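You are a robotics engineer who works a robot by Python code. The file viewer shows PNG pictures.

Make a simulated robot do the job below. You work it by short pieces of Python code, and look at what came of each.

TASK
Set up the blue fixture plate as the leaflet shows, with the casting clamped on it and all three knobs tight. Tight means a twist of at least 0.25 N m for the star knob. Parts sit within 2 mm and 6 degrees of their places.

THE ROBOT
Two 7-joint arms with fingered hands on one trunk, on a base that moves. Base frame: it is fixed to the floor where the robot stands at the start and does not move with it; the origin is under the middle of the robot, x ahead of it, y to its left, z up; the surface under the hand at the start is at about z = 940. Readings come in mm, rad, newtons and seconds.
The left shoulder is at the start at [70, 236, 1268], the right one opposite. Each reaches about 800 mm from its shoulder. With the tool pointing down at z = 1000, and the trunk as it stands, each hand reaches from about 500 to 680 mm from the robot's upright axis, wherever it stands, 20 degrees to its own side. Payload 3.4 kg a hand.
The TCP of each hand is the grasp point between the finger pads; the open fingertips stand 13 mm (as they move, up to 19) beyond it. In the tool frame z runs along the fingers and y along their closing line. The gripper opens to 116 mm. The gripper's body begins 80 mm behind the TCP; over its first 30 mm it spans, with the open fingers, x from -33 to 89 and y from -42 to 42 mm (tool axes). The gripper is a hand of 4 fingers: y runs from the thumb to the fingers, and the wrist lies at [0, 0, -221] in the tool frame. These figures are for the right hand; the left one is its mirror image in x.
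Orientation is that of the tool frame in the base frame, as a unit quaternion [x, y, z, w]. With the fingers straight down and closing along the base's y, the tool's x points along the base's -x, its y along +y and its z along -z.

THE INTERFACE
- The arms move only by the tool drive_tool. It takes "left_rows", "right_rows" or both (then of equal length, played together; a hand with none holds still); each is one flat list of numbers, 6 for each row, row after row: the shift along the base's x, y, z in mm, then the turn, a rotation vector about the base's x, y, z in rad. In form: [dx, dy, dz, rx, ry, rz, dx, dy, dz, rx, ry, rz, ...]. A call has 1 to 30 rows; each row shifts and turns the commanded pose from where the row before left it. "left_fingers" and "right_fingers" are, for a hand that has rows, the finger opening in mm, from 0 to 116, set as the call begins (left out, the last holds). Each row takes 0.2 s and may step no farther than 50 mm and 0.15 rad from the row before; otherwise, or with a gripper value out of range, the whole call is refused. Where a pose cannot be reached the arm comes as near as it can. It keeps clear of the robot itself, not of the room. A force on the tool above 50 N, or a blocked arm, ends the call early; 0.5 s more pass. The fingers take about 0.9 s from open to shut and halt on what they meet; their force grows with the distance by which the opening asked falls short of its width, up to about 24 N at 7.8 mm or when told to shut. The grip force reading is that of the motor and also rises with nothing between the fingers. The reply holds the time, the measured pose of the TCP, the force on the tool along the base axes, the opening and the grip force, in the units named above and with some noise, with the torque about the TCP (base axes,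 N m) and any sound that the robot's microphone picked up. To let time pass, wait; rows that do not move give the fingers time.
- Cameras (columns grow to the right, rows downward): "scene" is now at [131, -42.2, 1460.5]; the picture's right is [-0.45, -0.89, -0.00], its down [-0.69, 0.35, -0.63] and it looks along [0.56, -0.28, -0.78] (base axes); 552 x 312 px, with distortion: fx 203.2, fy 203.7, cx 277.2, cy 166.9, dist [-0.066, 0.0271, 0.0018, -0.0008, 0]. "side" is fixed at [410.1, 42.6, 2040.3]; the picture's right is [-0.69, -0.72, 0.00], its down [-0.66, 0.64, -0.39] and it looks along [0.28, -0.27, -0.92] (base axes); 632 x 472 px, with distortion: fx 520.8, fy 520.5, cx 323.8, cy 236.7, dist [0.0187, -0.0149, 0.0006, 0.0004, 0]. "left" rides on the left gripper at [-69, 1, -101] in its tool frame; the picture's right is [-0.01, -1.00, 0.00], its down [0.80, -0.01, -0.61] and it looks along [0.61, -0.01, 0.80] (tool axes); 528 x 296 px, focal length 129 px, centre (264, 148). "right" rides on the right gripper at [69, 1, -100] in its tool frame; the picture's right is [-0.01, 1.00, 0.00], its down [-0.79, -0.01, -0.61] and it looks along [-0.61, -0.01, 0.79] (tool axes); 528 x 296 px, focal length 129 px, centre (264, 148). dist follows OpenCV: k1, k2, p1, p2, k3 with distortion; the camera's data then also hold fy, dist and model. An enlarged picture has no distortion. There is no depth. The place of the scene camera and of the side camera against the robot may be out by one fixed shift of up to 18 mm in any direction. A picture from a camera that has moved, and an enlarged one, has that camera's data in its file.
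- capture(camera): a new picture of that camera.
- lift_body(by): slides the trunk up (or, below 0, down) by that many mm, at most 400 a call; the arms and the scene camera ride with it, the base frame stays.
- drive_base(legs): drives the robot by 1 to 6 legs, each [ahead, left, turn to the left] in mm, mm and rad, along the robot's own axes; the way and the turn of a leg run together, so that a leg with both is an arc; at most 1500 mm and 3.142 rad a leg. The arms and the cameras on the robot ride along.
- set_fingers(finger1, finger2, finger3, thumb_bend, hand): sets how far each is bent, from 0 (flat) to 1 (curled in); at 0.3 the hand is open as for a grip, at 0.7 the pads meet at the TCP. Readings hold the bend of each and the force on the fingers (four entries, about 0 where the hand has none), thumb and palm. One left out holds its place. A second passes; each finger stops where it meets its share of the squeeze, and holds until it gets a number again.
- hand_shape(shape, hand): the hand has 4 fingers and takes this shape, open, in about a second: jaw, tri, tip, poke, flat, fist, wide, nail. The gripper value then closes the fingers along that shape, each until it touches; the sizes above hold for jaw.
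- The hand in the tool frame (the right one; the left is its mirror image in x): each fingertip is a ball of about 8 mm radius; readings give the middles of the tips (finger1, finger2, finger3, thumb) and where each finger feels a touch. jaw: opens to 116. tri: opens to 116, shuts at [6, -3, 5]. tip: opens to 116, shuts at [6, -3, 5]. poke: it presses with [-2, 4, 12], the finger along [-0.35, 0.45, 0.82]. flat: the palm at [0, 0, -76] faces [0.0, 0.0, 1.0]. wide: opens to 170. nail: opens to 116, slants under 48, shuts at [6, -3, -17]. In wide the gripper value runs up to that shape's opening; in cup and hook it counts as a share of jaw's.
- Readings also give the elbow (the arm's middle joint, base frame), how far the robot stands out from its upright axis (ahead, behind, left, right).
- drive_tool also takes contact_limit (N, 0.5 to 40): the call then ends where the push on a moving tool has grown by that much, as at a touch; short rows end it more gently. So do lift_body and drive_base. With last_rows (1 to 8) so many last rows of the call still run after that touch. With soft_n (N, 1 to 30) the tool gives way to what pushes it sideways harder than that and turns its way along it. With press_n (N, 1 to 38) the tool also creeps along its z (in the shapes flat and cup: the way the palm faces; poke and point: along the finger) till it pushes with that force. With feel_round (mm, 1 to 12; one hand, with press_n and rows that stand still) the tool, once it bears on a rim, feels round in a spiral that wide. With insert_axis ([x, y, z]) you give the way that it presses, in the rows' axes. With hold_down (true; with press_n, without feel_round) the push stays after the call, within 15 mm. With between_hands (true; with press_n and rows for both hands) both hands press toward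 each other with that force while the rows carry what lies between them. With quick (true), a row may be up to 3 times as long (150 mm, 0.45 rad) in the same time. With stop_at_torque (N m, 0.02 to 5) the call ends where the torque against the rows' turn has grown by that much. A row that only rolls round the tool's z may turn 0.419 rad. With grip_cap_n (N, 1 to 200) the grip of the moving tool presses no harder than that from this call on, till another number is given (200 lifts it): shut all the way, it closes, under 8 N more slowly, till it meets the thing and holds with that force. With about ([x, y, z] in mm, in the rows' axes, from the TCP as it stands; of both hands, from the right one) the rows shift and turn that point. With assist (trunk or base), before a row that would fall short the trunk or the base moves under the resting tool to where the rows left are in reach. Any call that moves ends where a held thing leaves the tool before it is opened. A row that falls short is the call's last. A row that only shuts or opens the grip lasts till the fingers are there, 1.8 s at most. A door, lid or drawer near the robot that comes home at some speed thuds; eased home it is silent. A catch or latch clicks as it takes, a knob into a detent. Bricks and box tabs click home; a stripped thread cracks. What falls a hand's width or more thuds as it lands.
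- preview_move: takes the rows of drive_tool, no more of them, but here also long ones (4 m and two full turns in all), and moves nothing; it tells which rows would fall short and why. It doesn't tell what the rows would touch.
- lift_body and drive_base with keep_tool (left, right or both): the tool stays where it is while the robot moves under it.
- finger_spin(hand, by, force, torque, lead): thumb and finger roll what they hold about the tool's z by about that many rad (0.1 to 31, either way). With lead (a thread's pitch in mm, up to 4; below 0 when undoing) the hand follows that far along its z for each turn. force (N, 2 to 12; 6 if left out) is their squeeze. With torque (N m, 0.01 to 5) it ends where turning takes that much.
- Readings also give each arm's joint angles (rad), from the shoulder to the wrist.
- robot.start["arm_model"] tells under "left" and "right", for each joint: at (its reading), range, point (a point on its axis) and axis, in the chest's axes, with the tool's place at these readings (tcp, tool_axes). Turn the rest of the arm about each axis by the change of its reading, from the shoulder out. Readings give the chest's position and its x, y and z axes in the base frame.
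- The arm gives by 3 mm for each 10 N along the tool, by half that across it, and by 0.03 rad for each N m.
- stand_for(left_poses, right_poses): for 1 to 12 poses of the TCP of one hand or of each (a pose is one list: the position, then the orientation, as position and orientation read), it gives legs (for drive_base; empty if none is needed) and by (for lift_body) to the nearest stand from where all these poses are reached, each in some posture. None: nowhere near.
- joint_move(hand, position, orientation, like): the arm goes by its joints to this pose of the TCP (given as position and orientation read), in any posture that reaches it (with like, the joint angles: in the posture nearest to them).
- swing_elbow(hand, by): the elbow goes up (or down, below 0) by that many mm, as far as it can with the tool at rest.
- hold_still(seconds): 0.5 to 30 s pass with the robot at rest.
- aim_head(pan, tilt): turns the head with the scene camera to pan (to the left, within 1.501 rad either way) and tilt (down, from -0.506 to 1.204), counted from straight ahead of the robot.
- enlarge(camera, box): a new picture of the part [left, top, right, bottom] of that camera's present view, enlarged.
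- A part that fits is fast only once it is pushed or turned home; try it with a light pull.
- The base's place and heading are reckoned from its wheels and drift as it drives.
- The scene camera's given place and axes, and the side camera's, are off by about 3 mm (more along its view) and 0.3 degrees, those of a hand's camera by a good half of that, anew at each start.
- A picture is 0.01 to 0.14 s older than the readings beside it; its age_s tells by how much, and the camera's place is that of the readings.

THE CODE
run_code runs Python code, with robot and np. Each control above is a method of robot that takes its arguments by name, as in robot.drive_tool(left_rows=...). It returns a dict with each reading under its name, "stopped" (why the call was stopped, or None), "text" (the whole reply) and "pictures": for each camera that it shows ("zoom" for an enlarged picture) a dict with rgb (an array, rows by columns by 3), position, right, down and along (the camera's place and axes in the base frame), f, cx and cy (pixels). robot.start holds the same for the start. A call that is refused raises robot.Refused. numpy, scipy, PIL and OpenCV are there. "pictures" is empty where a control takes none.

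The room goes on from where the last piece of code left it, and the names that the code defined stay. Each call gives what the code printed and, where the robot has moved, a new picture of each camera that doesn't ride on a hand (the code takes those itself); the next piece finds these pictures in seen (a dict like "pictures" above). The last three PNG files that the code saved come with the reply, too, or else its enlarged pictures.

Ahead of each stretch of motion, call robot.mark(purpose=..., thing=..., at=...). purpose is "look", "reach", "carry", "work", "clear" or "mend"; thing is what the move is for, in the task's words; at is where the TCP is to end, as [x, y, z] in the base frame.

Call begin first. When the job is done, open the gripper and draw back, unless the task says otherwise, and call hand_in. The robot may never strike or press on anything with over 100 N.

Request:
begin()

```text
The code runs in /workdir/runs/start0.
t: 0.0
left_position: [404.8, -78.2, 1181.3]
left_orientation: [0.0, 1.0, 0.0, -0.001]
left_wrist_force: [0.5, -0.8, 0.3]
left_wrist_torque: [-0.01, -0.03, -0.03]
left_finger_gap: 115.8
left_finger_force: 0.0
left_shape: jaw
left_bend: [0.3, 0.3, 0.3, 0.3]
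left_finger forces: [0.1, 0.0, 0.0, 0.0, 0.1, 0.0]
left_fingertips: [[-18.9, 65.1, 5.1], [18.7, 65.8, 5.1], [18.7, -66.1, 5.4], [-18.8, -66.3, 5.3]]
left_joint angles: [1.782, 0.021, -1.377, 1.424, -1.386, 1.794, -0.126]
left_elbow: [337.0, 215.5, 1330.1]
right_position: [298.3, -370.4, 1222.0]
right_orientation: [0.0, 1.0, 0.001, 0.0]
right_wrist_force: [-0.9, -0.4, 1.0]
right_wrist_torque: [0.0, 0.0, 0.0]
right_finger_gap: 116.0
right_finger_force: 0.1
right_shape: jaw
right_bend: [0.3, 0.3, 0.3, 0.3]
right_finger forces: [0.1, 0.0, 0.0, 0.1, 0.0, 0.0]
right_fingertips: [[18.3, 66.0, 5.2], [-18.4, 65.8, 4.6], [-18.9, -65.6, 4.9], [18.2, -66.4, 5.3]]
right_joint angles: [0.759, 1.85, -0.22, 2.199, -1.059, 1.878, 2.143]
right_elbow: [41.8, -502.5, 1339.8]
trunk travel left (down, up): [-775.0, 165.0]
robot x, y, heading: [-0.7, -1.9, 0.002]
stands out: [500.0, 263.0, 291.0, 576.0]
chest position: [2.1, -1.9, 1267.5]
chest axes: [[1.0, 0.0, -0.002], [0.0, 1.0, 0.0017], [0.002, -0.0017, 1.0]]
head pan, tilt: [-0.469, 0.888]
at 0 s; pictures: scene, side
```

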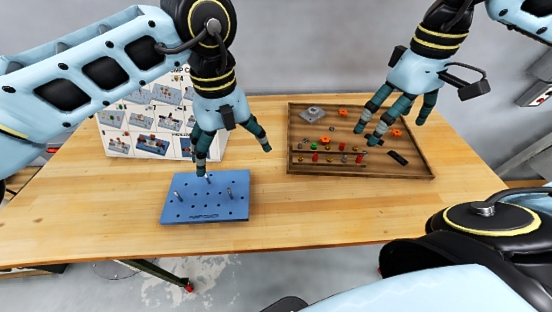

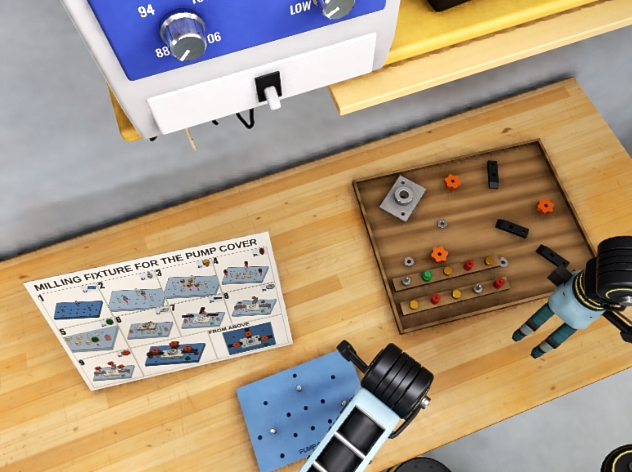

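```python
import numpy as np, cv2, os
from PIL import Image
print(robot.start.keys())
def save(p,name,scale=1):
    im=Image.fromarray(np.asarray(p['rgb']).astype(np.uint8))
    if scale!=1: im=im.resize((int(im.width*scale),int(im.height*scale)),Image.LANCZOS)
    im.save(name); return im.size
r=robot.enlarge(camera='side',box=[20,225,300,400])
print(r['text'])
print({k:v for k,v in r['pictures']['zoom'].items() if k!='rgb'})
print(save(r['pictures']['zoom'],'leaf.png'))
r=robot.enlarge(camera='side',box=[345,130,605,340])
print(save(r['pictures']['zoom'],'tray.png'))
print(robot.start['arm_model'])
```

```text
dict_keys(['stopped', 'text', 't', 'left_position', 'left_orientation', 'left_wrist_force', 'left_wrist_torque', 'left_finger_gap', 'left_finger_force', 'left_shape', 'left_bend', 'left_finger forces', 'left_fingertips', 'left_joint angles', 'left_elbow', 'right_position', 'right_orientation', 'right_wrist_force', 'right_wrist_torque', 'right_finger_gap', 'right_finger_force', 'right_shape', 'right_bend', 'right_finger forces', 'right_fingertips', 'right_joint angles', 'right_elbow', 'trunk travel left (down, up)', 'robot x, y, heading', 'stands out', 'chest position', 'chest axes', 'head pan, tilt', 'pictures', 'arm_model'])
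2.27 times; it has an f, cx and cy of its own
{'position': array([ 410.1,   42.6, 2040.3]), 'right': array([-0.6944, -0.7196,  0.    ]), 'down': array([-0.6633,  0.6401, -0.3877]), 'along': array([ 0.279 , -0.2692, -0.9218]), 'f': 1180.5, 'cx': 685.8, 'cy': 64.6, 'age_s': 0.053}
(632, 472)
(632, 472)
{'left': {'at': [1.78268, 0.02147, -1.37654, 1.42436, -1.38614, 1.7935, -0.12654], 'range': [[-1.15192, 2.96706], [-0.40143, 2.56563], [-2.56563, 2.56563], [0.03491, 2.51327], [-2.86234, 2.86234], [-2.00713, 2.00713], [-3.00197, 3.00197]], 'point': [[67.4, 171.4, -0.1], [67.4, 238.3, -0.2], [147.6, 240.1, 17.2], [334.0, 216.1, 63.4], [373.7, 127.0, 90.4], [399.0, -72.6, 136.5], [399.2, -72.7, 81.5]], 'axis': [[0.0, -1.0, 0.0017], [-0.2123, 0.0017, 0.9772], [-0.977, -0.0219, -0.2122], [0.2124, -0.1946, -0.9576], [-0.1225, 0.9669, -0.2237], [0.992, 0.1263, 0.0026], [-0.003, 0.0025, 1.0]], 'slides': [False, False, False, False, False, False, False], 'tcp': [399.7, -73.1, -84.9], 'tool_axes': [[-1.0, -0.0002, -0.003], [-0.0002, 1.0, -0.0025], [0.003, -0.0025, -1.0]]}, 'right': {'at': [0.75887, 1.84953, -0.21921, 2.19877, -1.05976, 1.87867, 2.14239], 'range': [[-1.15192, 2.96706], [-0.40143, 2.56563], [-2.56563, 2.56563], [0.03491, 2.51327], [-2.86234, 2.86234], [-2.00713, 2.00713], [-3.00197, 3.00197]], 'point': [[67.4, -167.0, 0.5], [67.4, -233.9, 0.6], [51.8, -312.8, 17.1], [39.9, -498.4, 70.5], [127.6, -471.5, 113.5], [292.7, -364.9, 176.3], [292.9, -365.0, 121.3]], 'axis': [[0.0, -1.0, 0.0017], [-0.7243, -0.0012, -0.6895], [-0.1897, -0.9611, 0.201], [-0.4896, 0.27, 0.8291], [0.8002, 0.5169, 0.3042], [-0.5416, 0.8406, -0.0038], [0.0031, -0.0025, -1.0]], 'slides': [False, False, False, False, False, False, False], 'tcp': [293.4, -365.4, -45.1], 'tool_axes': [[-1.0, -0.0007, -0.0031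], [-0.0007, 1.0, -0.0025], [0.0031, -0.0025, -1.0]]}}
at 0 s; pictures: leaf.png, tray.png
```

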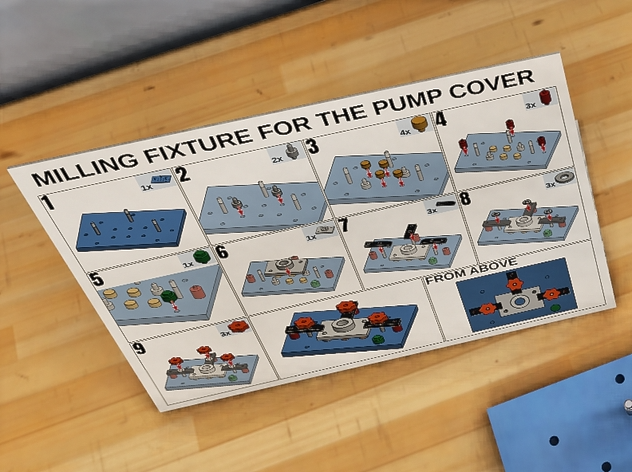

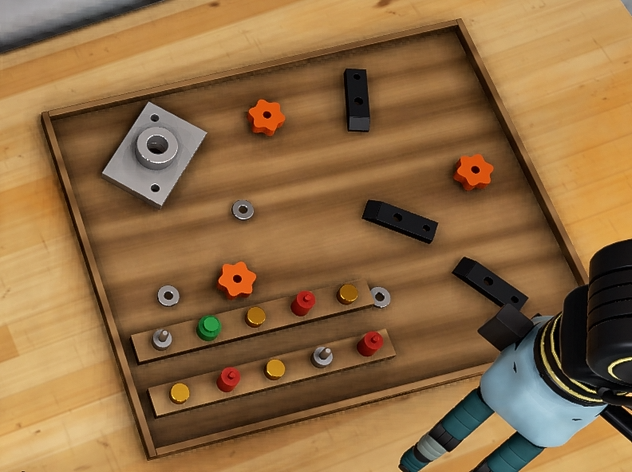

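```python
def zoom(cam,box,name=None,scale=1):
    r=robot.enlarge(camera=cam,box=list(box))
    p=r['pictures']['zoom']
    if name: save(p,name,scale)
    return p
za=zoom('side',[30,280,135,358],'a.png',1.6)
zb=zoom('side',[100,260,205,338],'b.png',1.6)
zc=zoom('side',[185,245,290,323],'c.png',1.6)
```

```text
at 0 s; pictures: a.png, b.png, c.png
```

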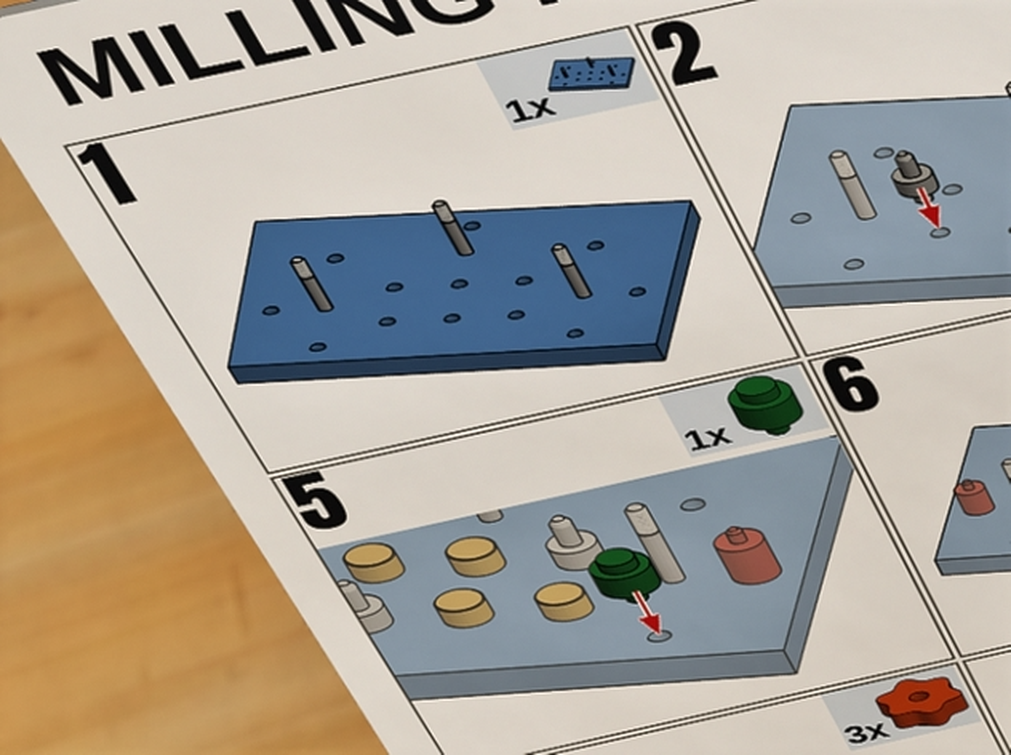

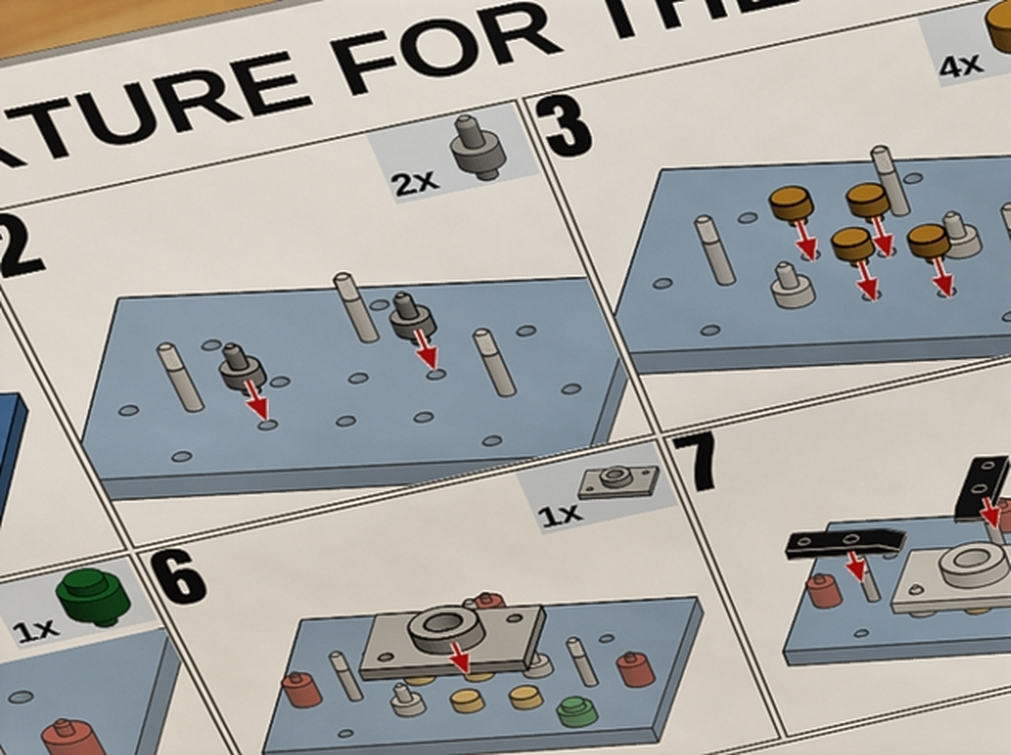

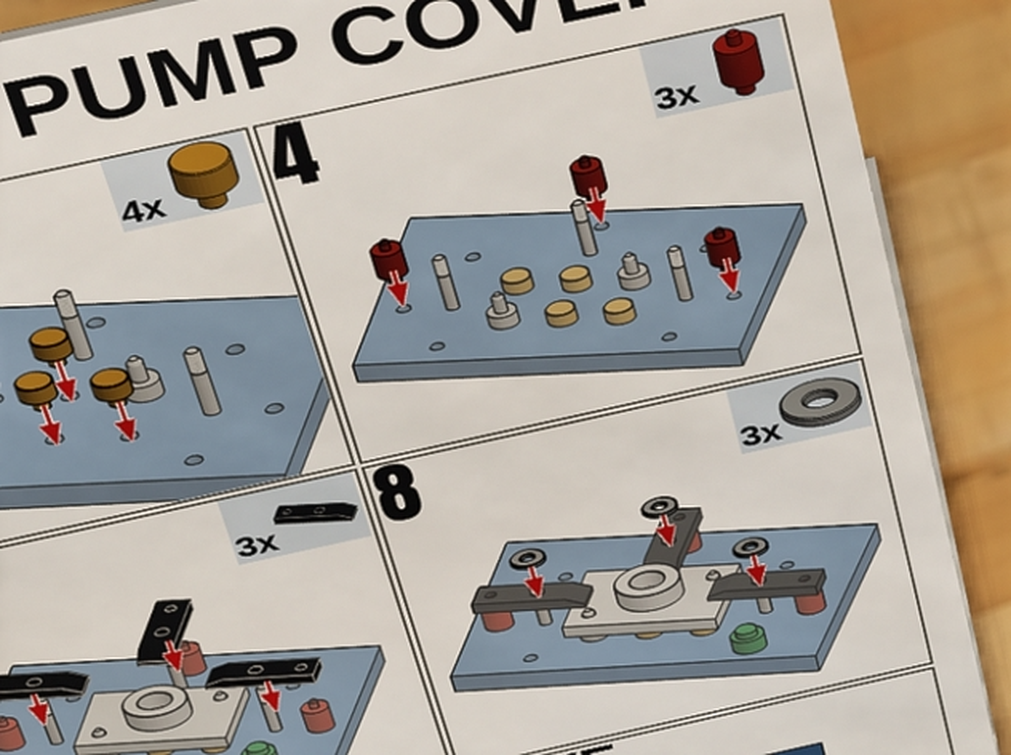

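```python
zd=zoom('side',[55,318,160,396],'a.png',1.6)
ze=zoom('side',[120,305,225,383],'b.png',1.6)
zf=zoom('side',[195,285,300,363],'c.png',1.6)
```

```text
at 0 s; pictures: a.png, b.png, c.png
```

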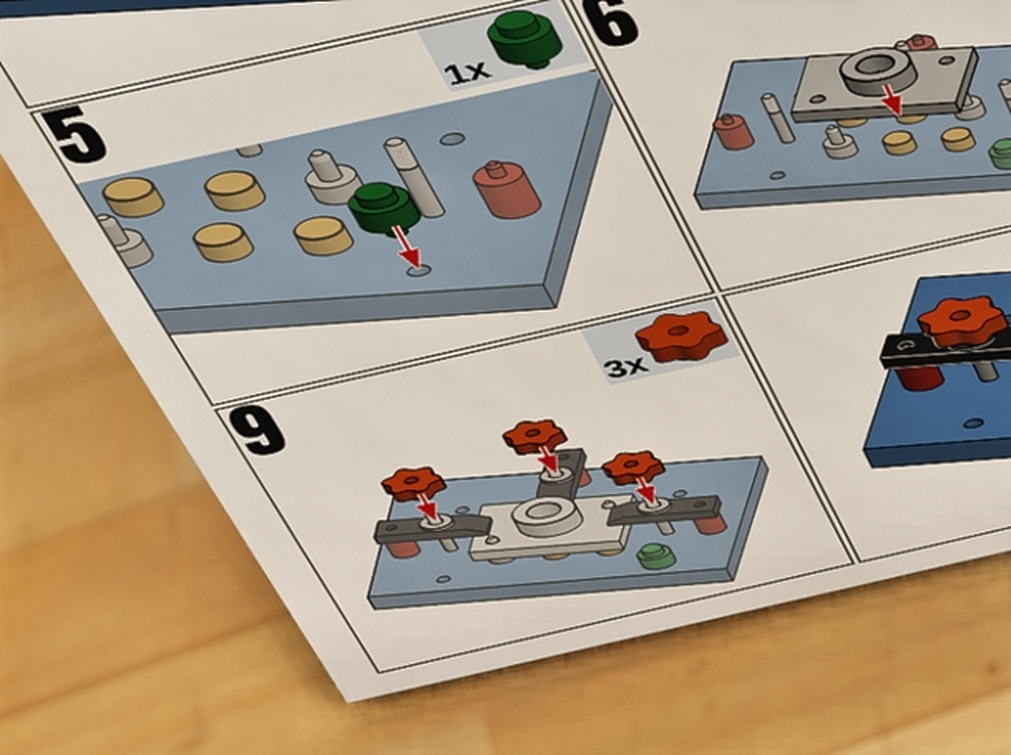

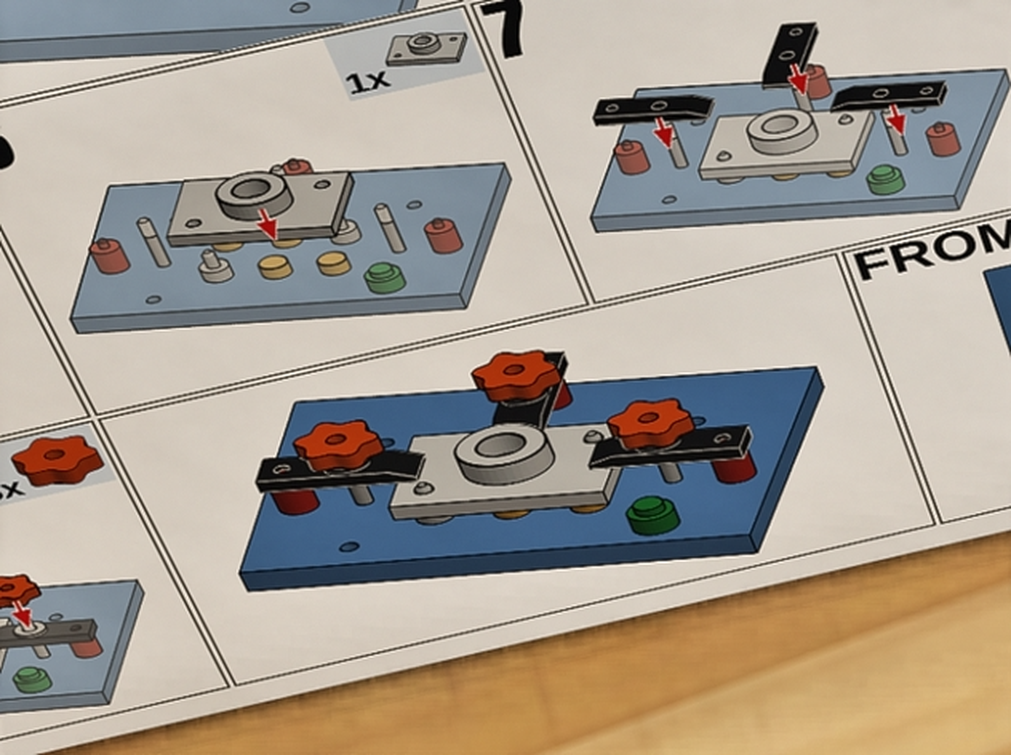

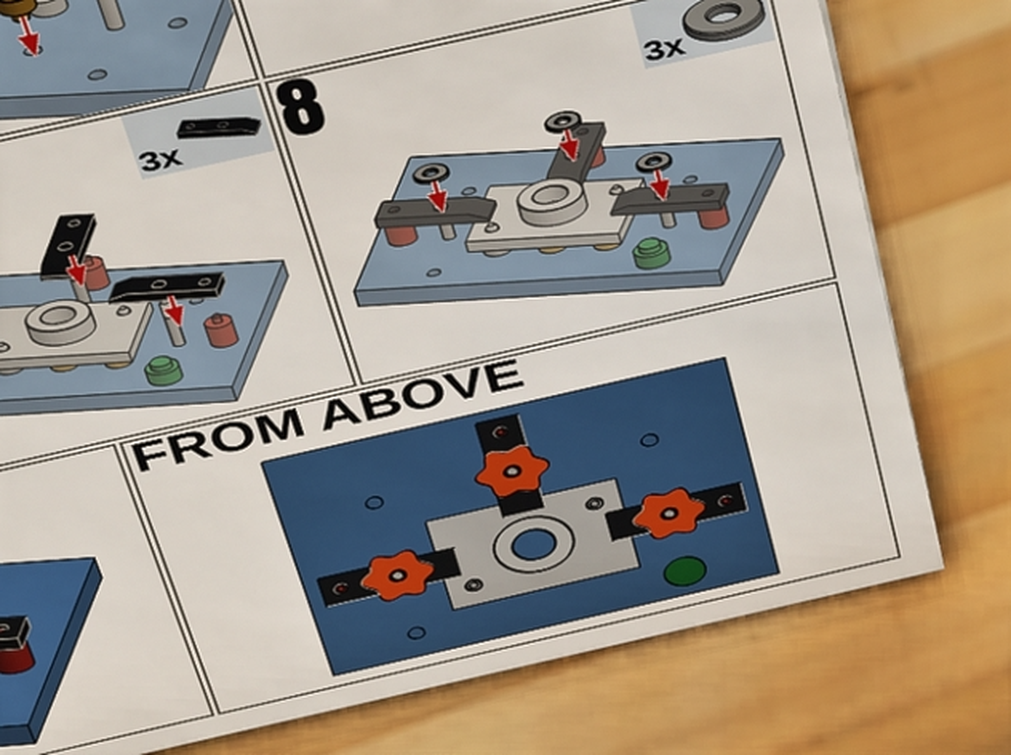

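```python
zp_side=zoom('side',[230,345,400,472],'a.png',1.6)
zp_scene=zoom('scene',[155,160,260,230],'b.png',1.8)
zt_scene=zoom('scene',[280,95,440,185],'c.png',1.8)
for z in (zp_side,zp_scene,zt_scene): print({k:v for k,v in z.items() if k!='rgb'}, z['rgb'].shape)
```

```text
{'position': array([ 410.1,   42.6, 2040.3]), 'right': array([-0.6944, -0.7196,  0.    ]), 'down': array([-0.6633,  0.6401, -0.3877]), 'along': array([ 0.279 , -0.2692, -0.9218]), 'f': 1939.1, 'cx': 348.7, 'cy': -401.8, 'age_s': 0.053} (472, 632, 3)
{'position': array([ 131. ,  -42.2, 1460.5]), 'right': array([-4.532e-01, -8.914e-01, -6.000e-04]), 'down': array([-0.6927,  0.3526, -0.6291]), 'along': array([ 0.561 , -0.2847, -0.7773]), 'f': 894.7, 'cx': 589.0, 'cy': 31.4, 'age_s': 0.019} (315, 552, 3)
{'position': array([ 131. ,  -42.2, 1460.5]), 'right': array([-4.532e-01, -8.914e-01, -6.000e-04]), 'down': array([-0.6927,  0.3526, -0.6291]), 'along': array([ 0.561 , -0.2847, -0.7773]), 'f': 672.8, 'cx': -9.3, 'cy': 250.6, 'age_s': 0.019} (315, 552, 3)
at 0 s; pictures: a.png, b.png, c.png
```

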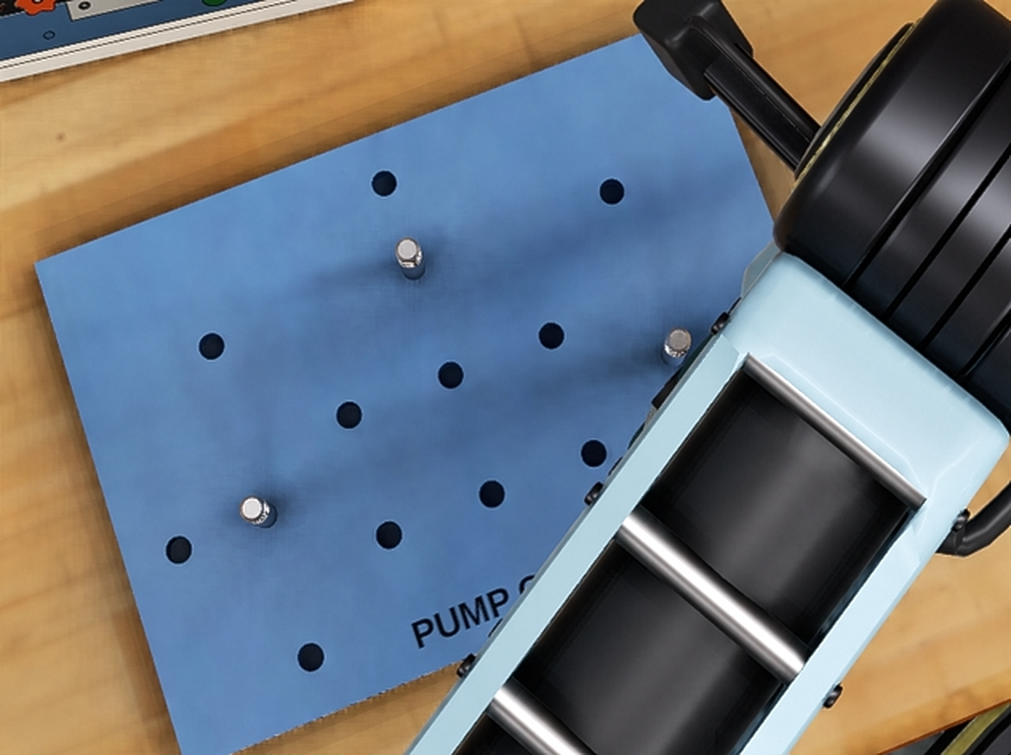

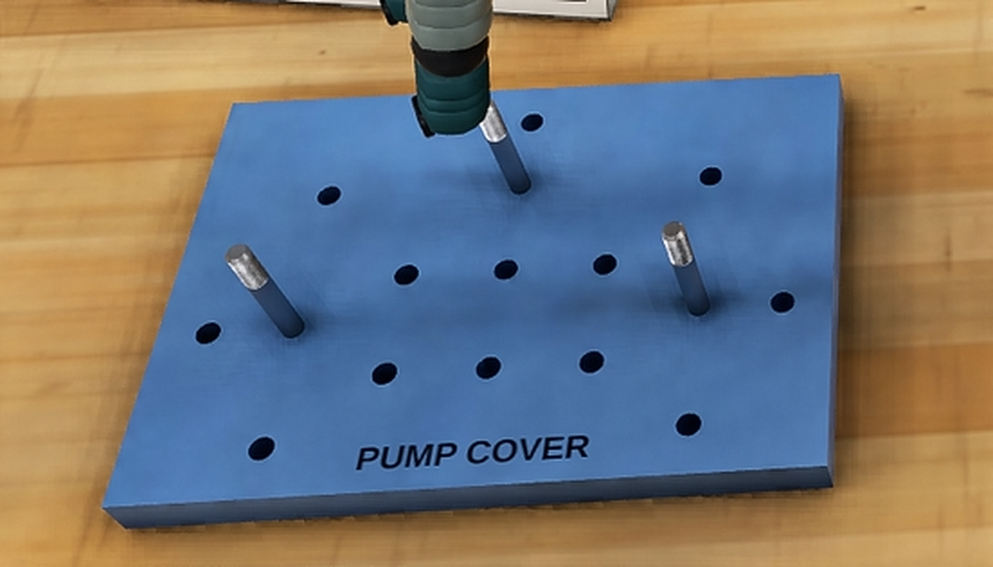

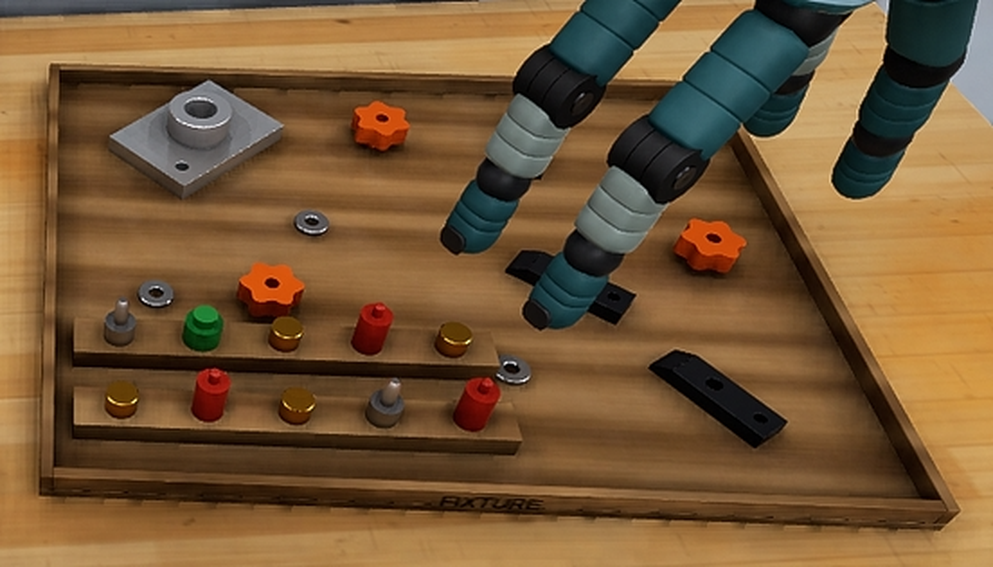

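```python
cl=robot.capture(camera='left')['pictures']['left']; save(cl,'a.png',2)
cr=robot.capture(camera='right')['pictures']['right']; save(cr,'b.png',2)
zr_side=zoom('side',[392,240,512,330],'c.png',1.8)
for z in (cl,cr,zr_side): print({k:v for k,v in z.items() if k!='rgb'}, z['rgb'].shape)
```

```text
{'position': array([ 473.5,  -76.3, 1280.5]), 'right': array([ 8.7e-03, -1.0e+00,  4.0e-04]), 'down': array([-0.7946, -0.0067,  0.6071]), 'along': array([-0.6071, -0.0056, -0.7946]), 'f': 129.4, 'cx': 264.0, 'cy': 148.0, 'age_s': 0.036} (296, 528, 3)
{'position': array([ 230.8, -368.6, 1320.9]), 'right': array([0.0072, 1.    , 0.0012]), 'down': array([ 0.7951, -0.0064,  0.6064]), 'along': array([ 0.6064, -0.0034, -0.7952]), 'f': 129.4, 'cx': 264.0, 'cy': 148.0, 'age_s': 0.042} (296, 528, 3)
{'position': array([ 410.1,   42.6, 2040.3]), 'right': array([-0.6944, -0.7196,  0.    ]), 'down': array([-0.6633,  0.6401, -0.3877]), 'along': array([ 0.279 , -0.2692, -0.9218]), 'f': 2735.9, 'cx': -355.8, 'cy': -17.3, 'age_s': 0.053} (472, 632, 3)
at 0 s; pictures: a.png, b.png, c.png
```

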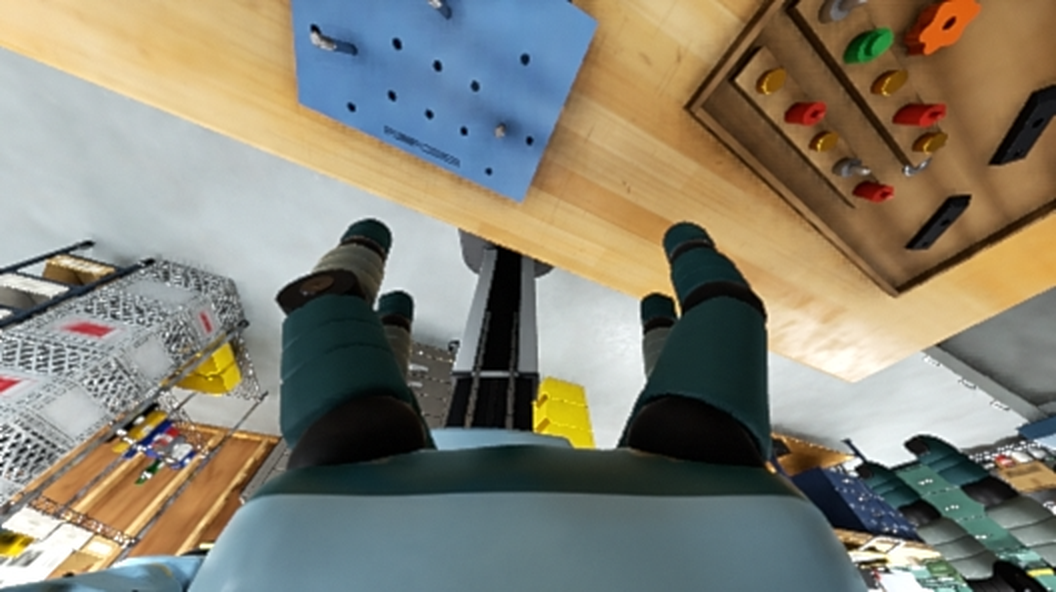

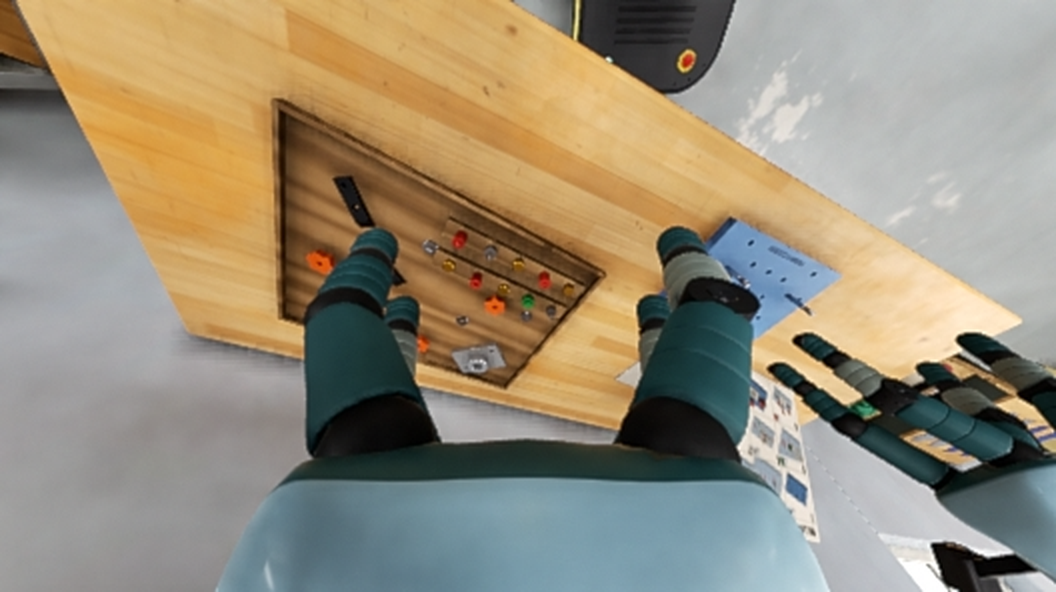

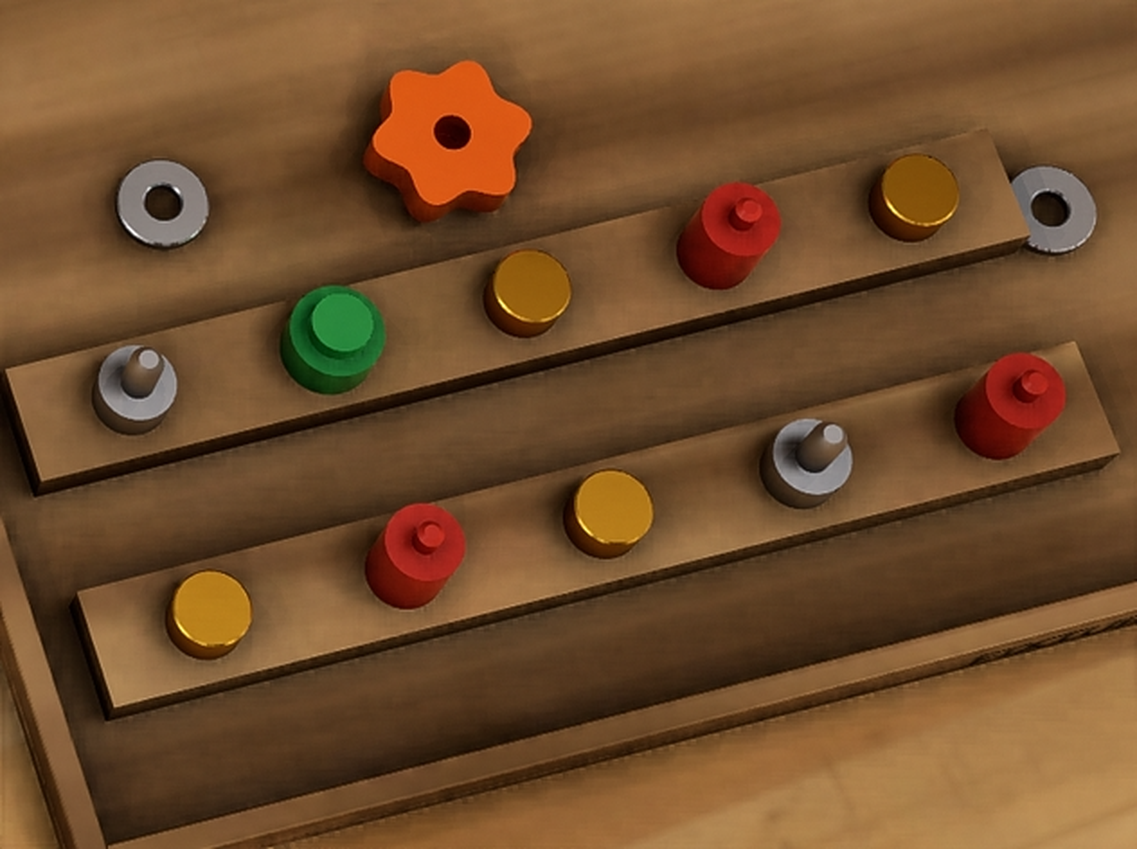

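```python
from scipy.spatial.transform import Rotation as Rot
from scipy.optimize import least_squares
import pickle
def camR(p):
    R=np.stack([p['right'],p['down'],p['along']],1).astype(float)
    U,_,Vt=np.linalg.svd(R); return U@Vt
def ray(p,u,v):
    d=camR(p)@np.array([(u-p['cx'])/p['f'],(v-p['cy'])/p['f'],1.0]); return np.array(p['position'],float),d/np.linalg.norm(d)
def proj(p,X):
    X=np.asarray(X,float); c=(X-np.array(p['position']))@camR(p)
    return np.stack([p['f']*c[...,0]/c[...,2]+p['cx'],p['f']*c[...,1]/c[...,2]+p['cy']],-1)
def onz(p,u,v,z):
    o,d=ray(p,u,v); return o+d*(z-o[2])/d[2]
def tri(rays):
    A=np.zeros((3,3));b=np.zeros(3)
    for o,d in rays:
        M=np.eye(3)-np.outer(d,d);A+=M;b+=M@o
    X=np.linalg.solve(A,b)
    return X,[round(float(np.linalg.norm(np.cross(X-o,d))),2) for o,d in rays]
np.set_printoptions(precision=2,suppress=True,linewidth=160)
zl_plate=zoom('left',[140,0,305,105],'a.png',2)
zr_plate=zoom('right',[345,100,433,170],'b.png',2)
zr_rack=zoom('right',[205,100,305,170],'c.png',2)
zl_rack=zoom('left',[360,0,500,110])
for z in (zl_plate,zr_plate,zr_rack,zl_rack): print({k:v for k,v in z.items() if k!='rgb'}, z['rgb'].shape)
```

```text
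{'position': array([ 473.5,  -76.3, 1280.5]), 'right': array([ 0.01, -1.  ,  0.  ]), 'down': array([-0.79, -0.01,  0.61]), 'along': array([-0.61, -0.01, -0.79]), 'f': 364.7, 'cx': 381.0, 'cy': 417.2, 'age_s': 0.036} (296, 528, 3)
{'position': array([ 230.8, -368.6, 1320.9]), 'right': array([0.01, 1.  , 0.  ]), 'down': array([ 0.8 , -0.01,  0.61]), 'along': array([ 0.61, -0.  , -0.8 ]), 'f': 547.1, 'cx': -264.6, 'cy': 203.0, 'age_s': 0.042} (296, 528, 3)
{'position': array([ 230.8, -368.6, 1320.9]), 'right': array([0.01, 1.  , 0.  ]), 'down': array([ 0.8 , -0.01,  0.61]), 'along': array([ 0.61, -0.  , -0.8 ]), 'f': 547.1, 'cx': 302.1, 'cy': 203.0, 'age_s': 0.042} (296, 528, 3)
{'position': array([ 473.5,  -76.3, 1280.5]), 'right': array([ 0.01, -1.  ,  0.  ]), 'down': array([-0.79, -0.01,  0.61]), 'along': array([-0.61, -0.01, -0.79]), 'f': 348.2, 'cx': -182.4, 'cy': 398.3, 'age_s': 0.036} (296, 528, 3)
at 0 s; pictures: a.png, b.png, c.png
```

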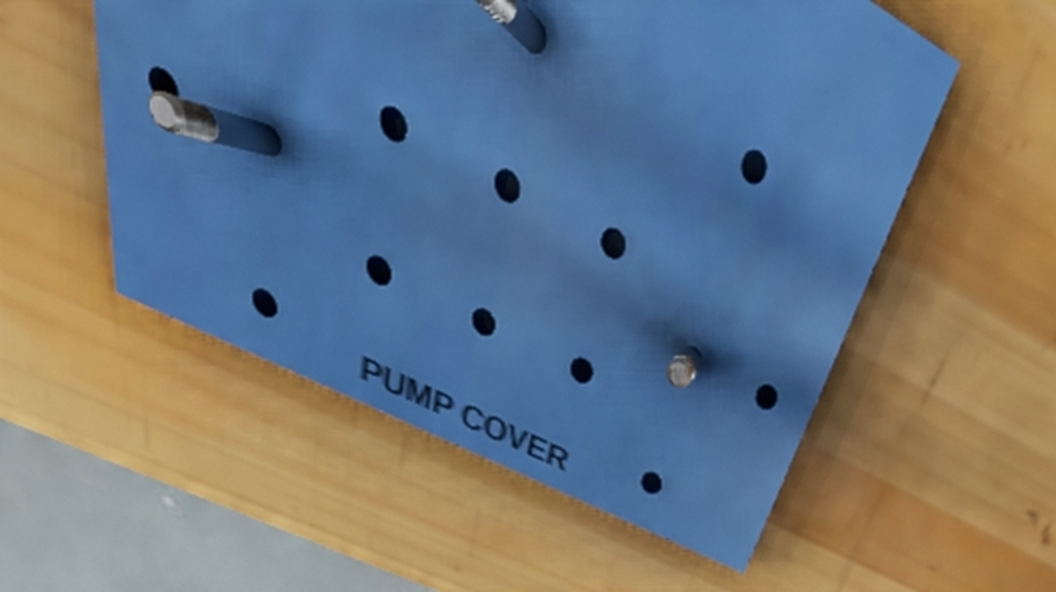

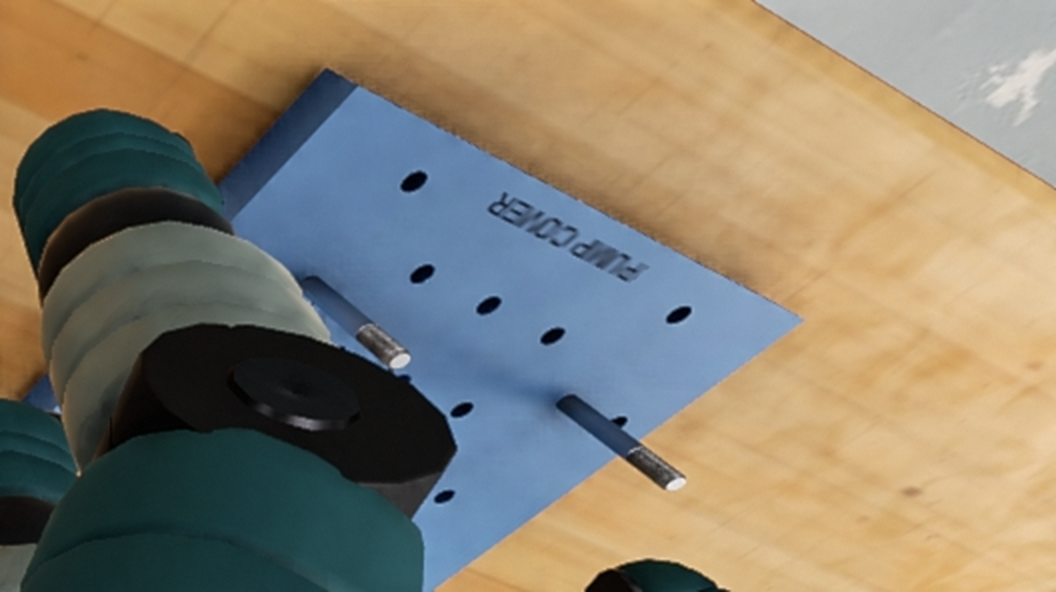

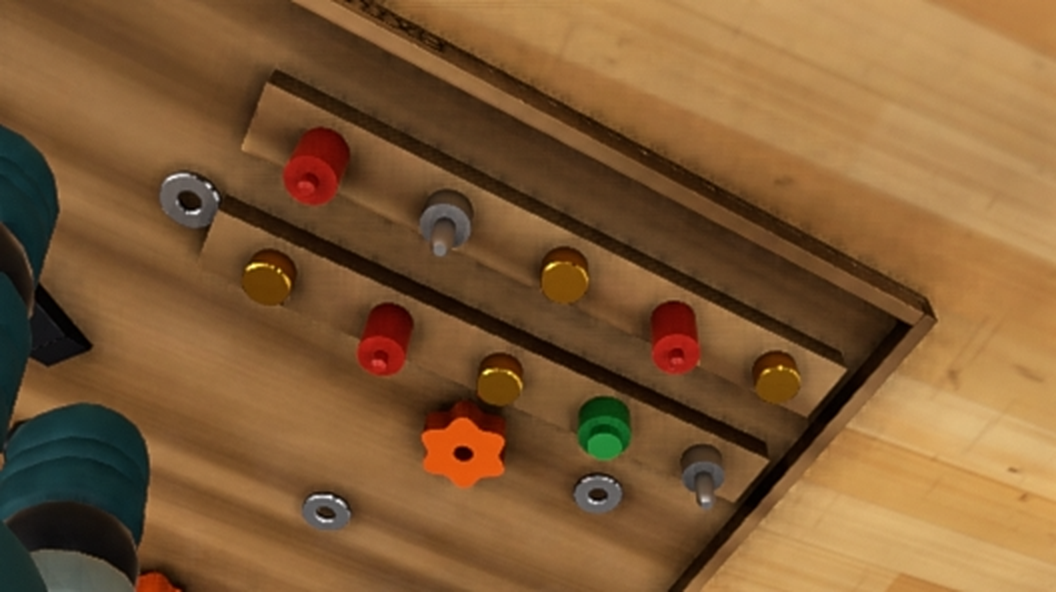

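```python
def darkc(p,u,v,r=12):
    g=np.asarray(p['rgb']).astype(float)[...,2]
    u0,v0=int(round(u)),int(round(v))
    x0,y0=max(u0-r,0),max(v0-r,0)
    s=g[y0:v0+r+1,x0:u0+r+1]
    bg=np.percentile(s,75); lo=np.percentile(s,4)
    m=(s<(bg+lo)/2).astype(np.uint8)
    n,lab=cv2.connectedComponents(m)
    ys,xs=np.nonzero(m); k=np.argmin((xs+x0-u)**2+(ys+y0-v)**2); m=(lab==lab[ys[k],xs[k]]).astype(np.uint8)
    md=cv2.dilate(m,np.ones((3,3),np.uint8))
    w=np.clip((bg*0.92-s)/(bg*0.92-lo*1.3),0,1)*md
    yy,xx=np.mgrid[:s.shape[0],:s.shape[1]]
    return np.array([(w*xx).sum()/w.sum()+x0+0.5,(w*yy).sum()/w.sum()+y0+0.5]),w.sum()
obs={}
def add(name,cam,p,uv): obs.setdefault(name,[]).append((cam,p,np.array(uv,float)))
seeds={'side':(zp_side,1.6,dict(HB=(384,183),BR=(611,191),BL=(211,346),b0=(349,414),b1=(450,375),b2=(551,335),f0=(388,535),f1=(491,494),f2=(593,453),HL=(178,549),FL=(310,657))),
'scene':(zp_scene,1.8,dict(HB=(532,122),BR=(710,176),BL=(329,195),b0=(406,274),b1=(506,270),b2=(604,264),f0=(384,373),f1=(488,368),f2=(591,362),HL=(208,332),FL=(261,448),FR=(688,424),HR=(782,302))),
'left':(zl_plate,2,dict(BR=(754,166),b0=(393,124),b1=(507,186),b2=(613,243),f0=(379,270),f1=(484,321),f2=(581,370),FL=(264,302),FR=(651,482),HR=(766,397))),
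'right':(zr_plate,2,dict(FR=(414,181),f2=(422,273),f1=(488,305),f0=(553,335),FL=(679,314),b0=(461,409),BL=(444,496)))}
for cam,(p,s,d) in seeds.items():
    for n,(u,v) in d.items():
        c,a=darkc(p,u/s,v/s); add(n,cam,p,c)
for n,l in obs.items():
    hs=[ray(p,*c) for cam,p,c in l if cam in('left','right')]
    fs=[ray(p,*c) for cam,p,c in l if cam not in('left','right')]
    print(n, tri(hs) if len(hs)>1 else None, tri(fs) if len(fs)>1 else None)
```

```text
HB None (array([560.3 , -23.91, 953.4 ]), [4.56, 4.56])
BR None (array([503.89, -77.86, 954.01]), [4.47, 4.47])
BL None (array([561.99,  54.07, 952.1 ]), [4.49, 4.49])
b0 (array([510.44,  40.47, 961.62]), [0.43, 0.43]) (array([513.76,  35.73, 951.89]), [4.42, 4.42])
b1 None (array([499.23,   2.68, 952.33]), [4.44, 4.44])
b2 None (array([484.73, -30.33, 952.86]), [4.45, 4.45])
f0 (array([473.86,  56.31, 961.6 ]), [0.39, 0.39]) (array([477.31,  51.69, 951.16]), [4.37, 4.37])
f1 (array([459.52,  23.39, 961.5 ]), [0.39, 0.39]) (array([462.8 ,  18.55, 951.66]), [4.4, 4.4])
f2 (array([445.18,  -9.68, 961.5 ]), [0.36, 0.36]) (array([448.3 , -14.48, 952.27]), [4.39, 4.39])
HL None (array([522.07, 104.41, 950.94]), [4.37, 4.37])
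FL (array([464.3 ,  99.59, 961.57]), [0.42, 0.42]) (array([468.  ,  95.2 , 950.38]), [4.29, 4.29])
FR (array([407.03, -32.35, 961.44]), [0.36, 0.36]) None
HR None None
at 0 s; pictures: none, as the robot has not moved
```

```python
save(zl_rack,'a.png',2)
z_s1=zoom('scene',[283,132,375,178],'b.png',2)
z_s2=zoom('side',[375,160,480,240],'c.png',1.6)
```

```text
at 0 s; pictures: a.png, b.png, c.png
```

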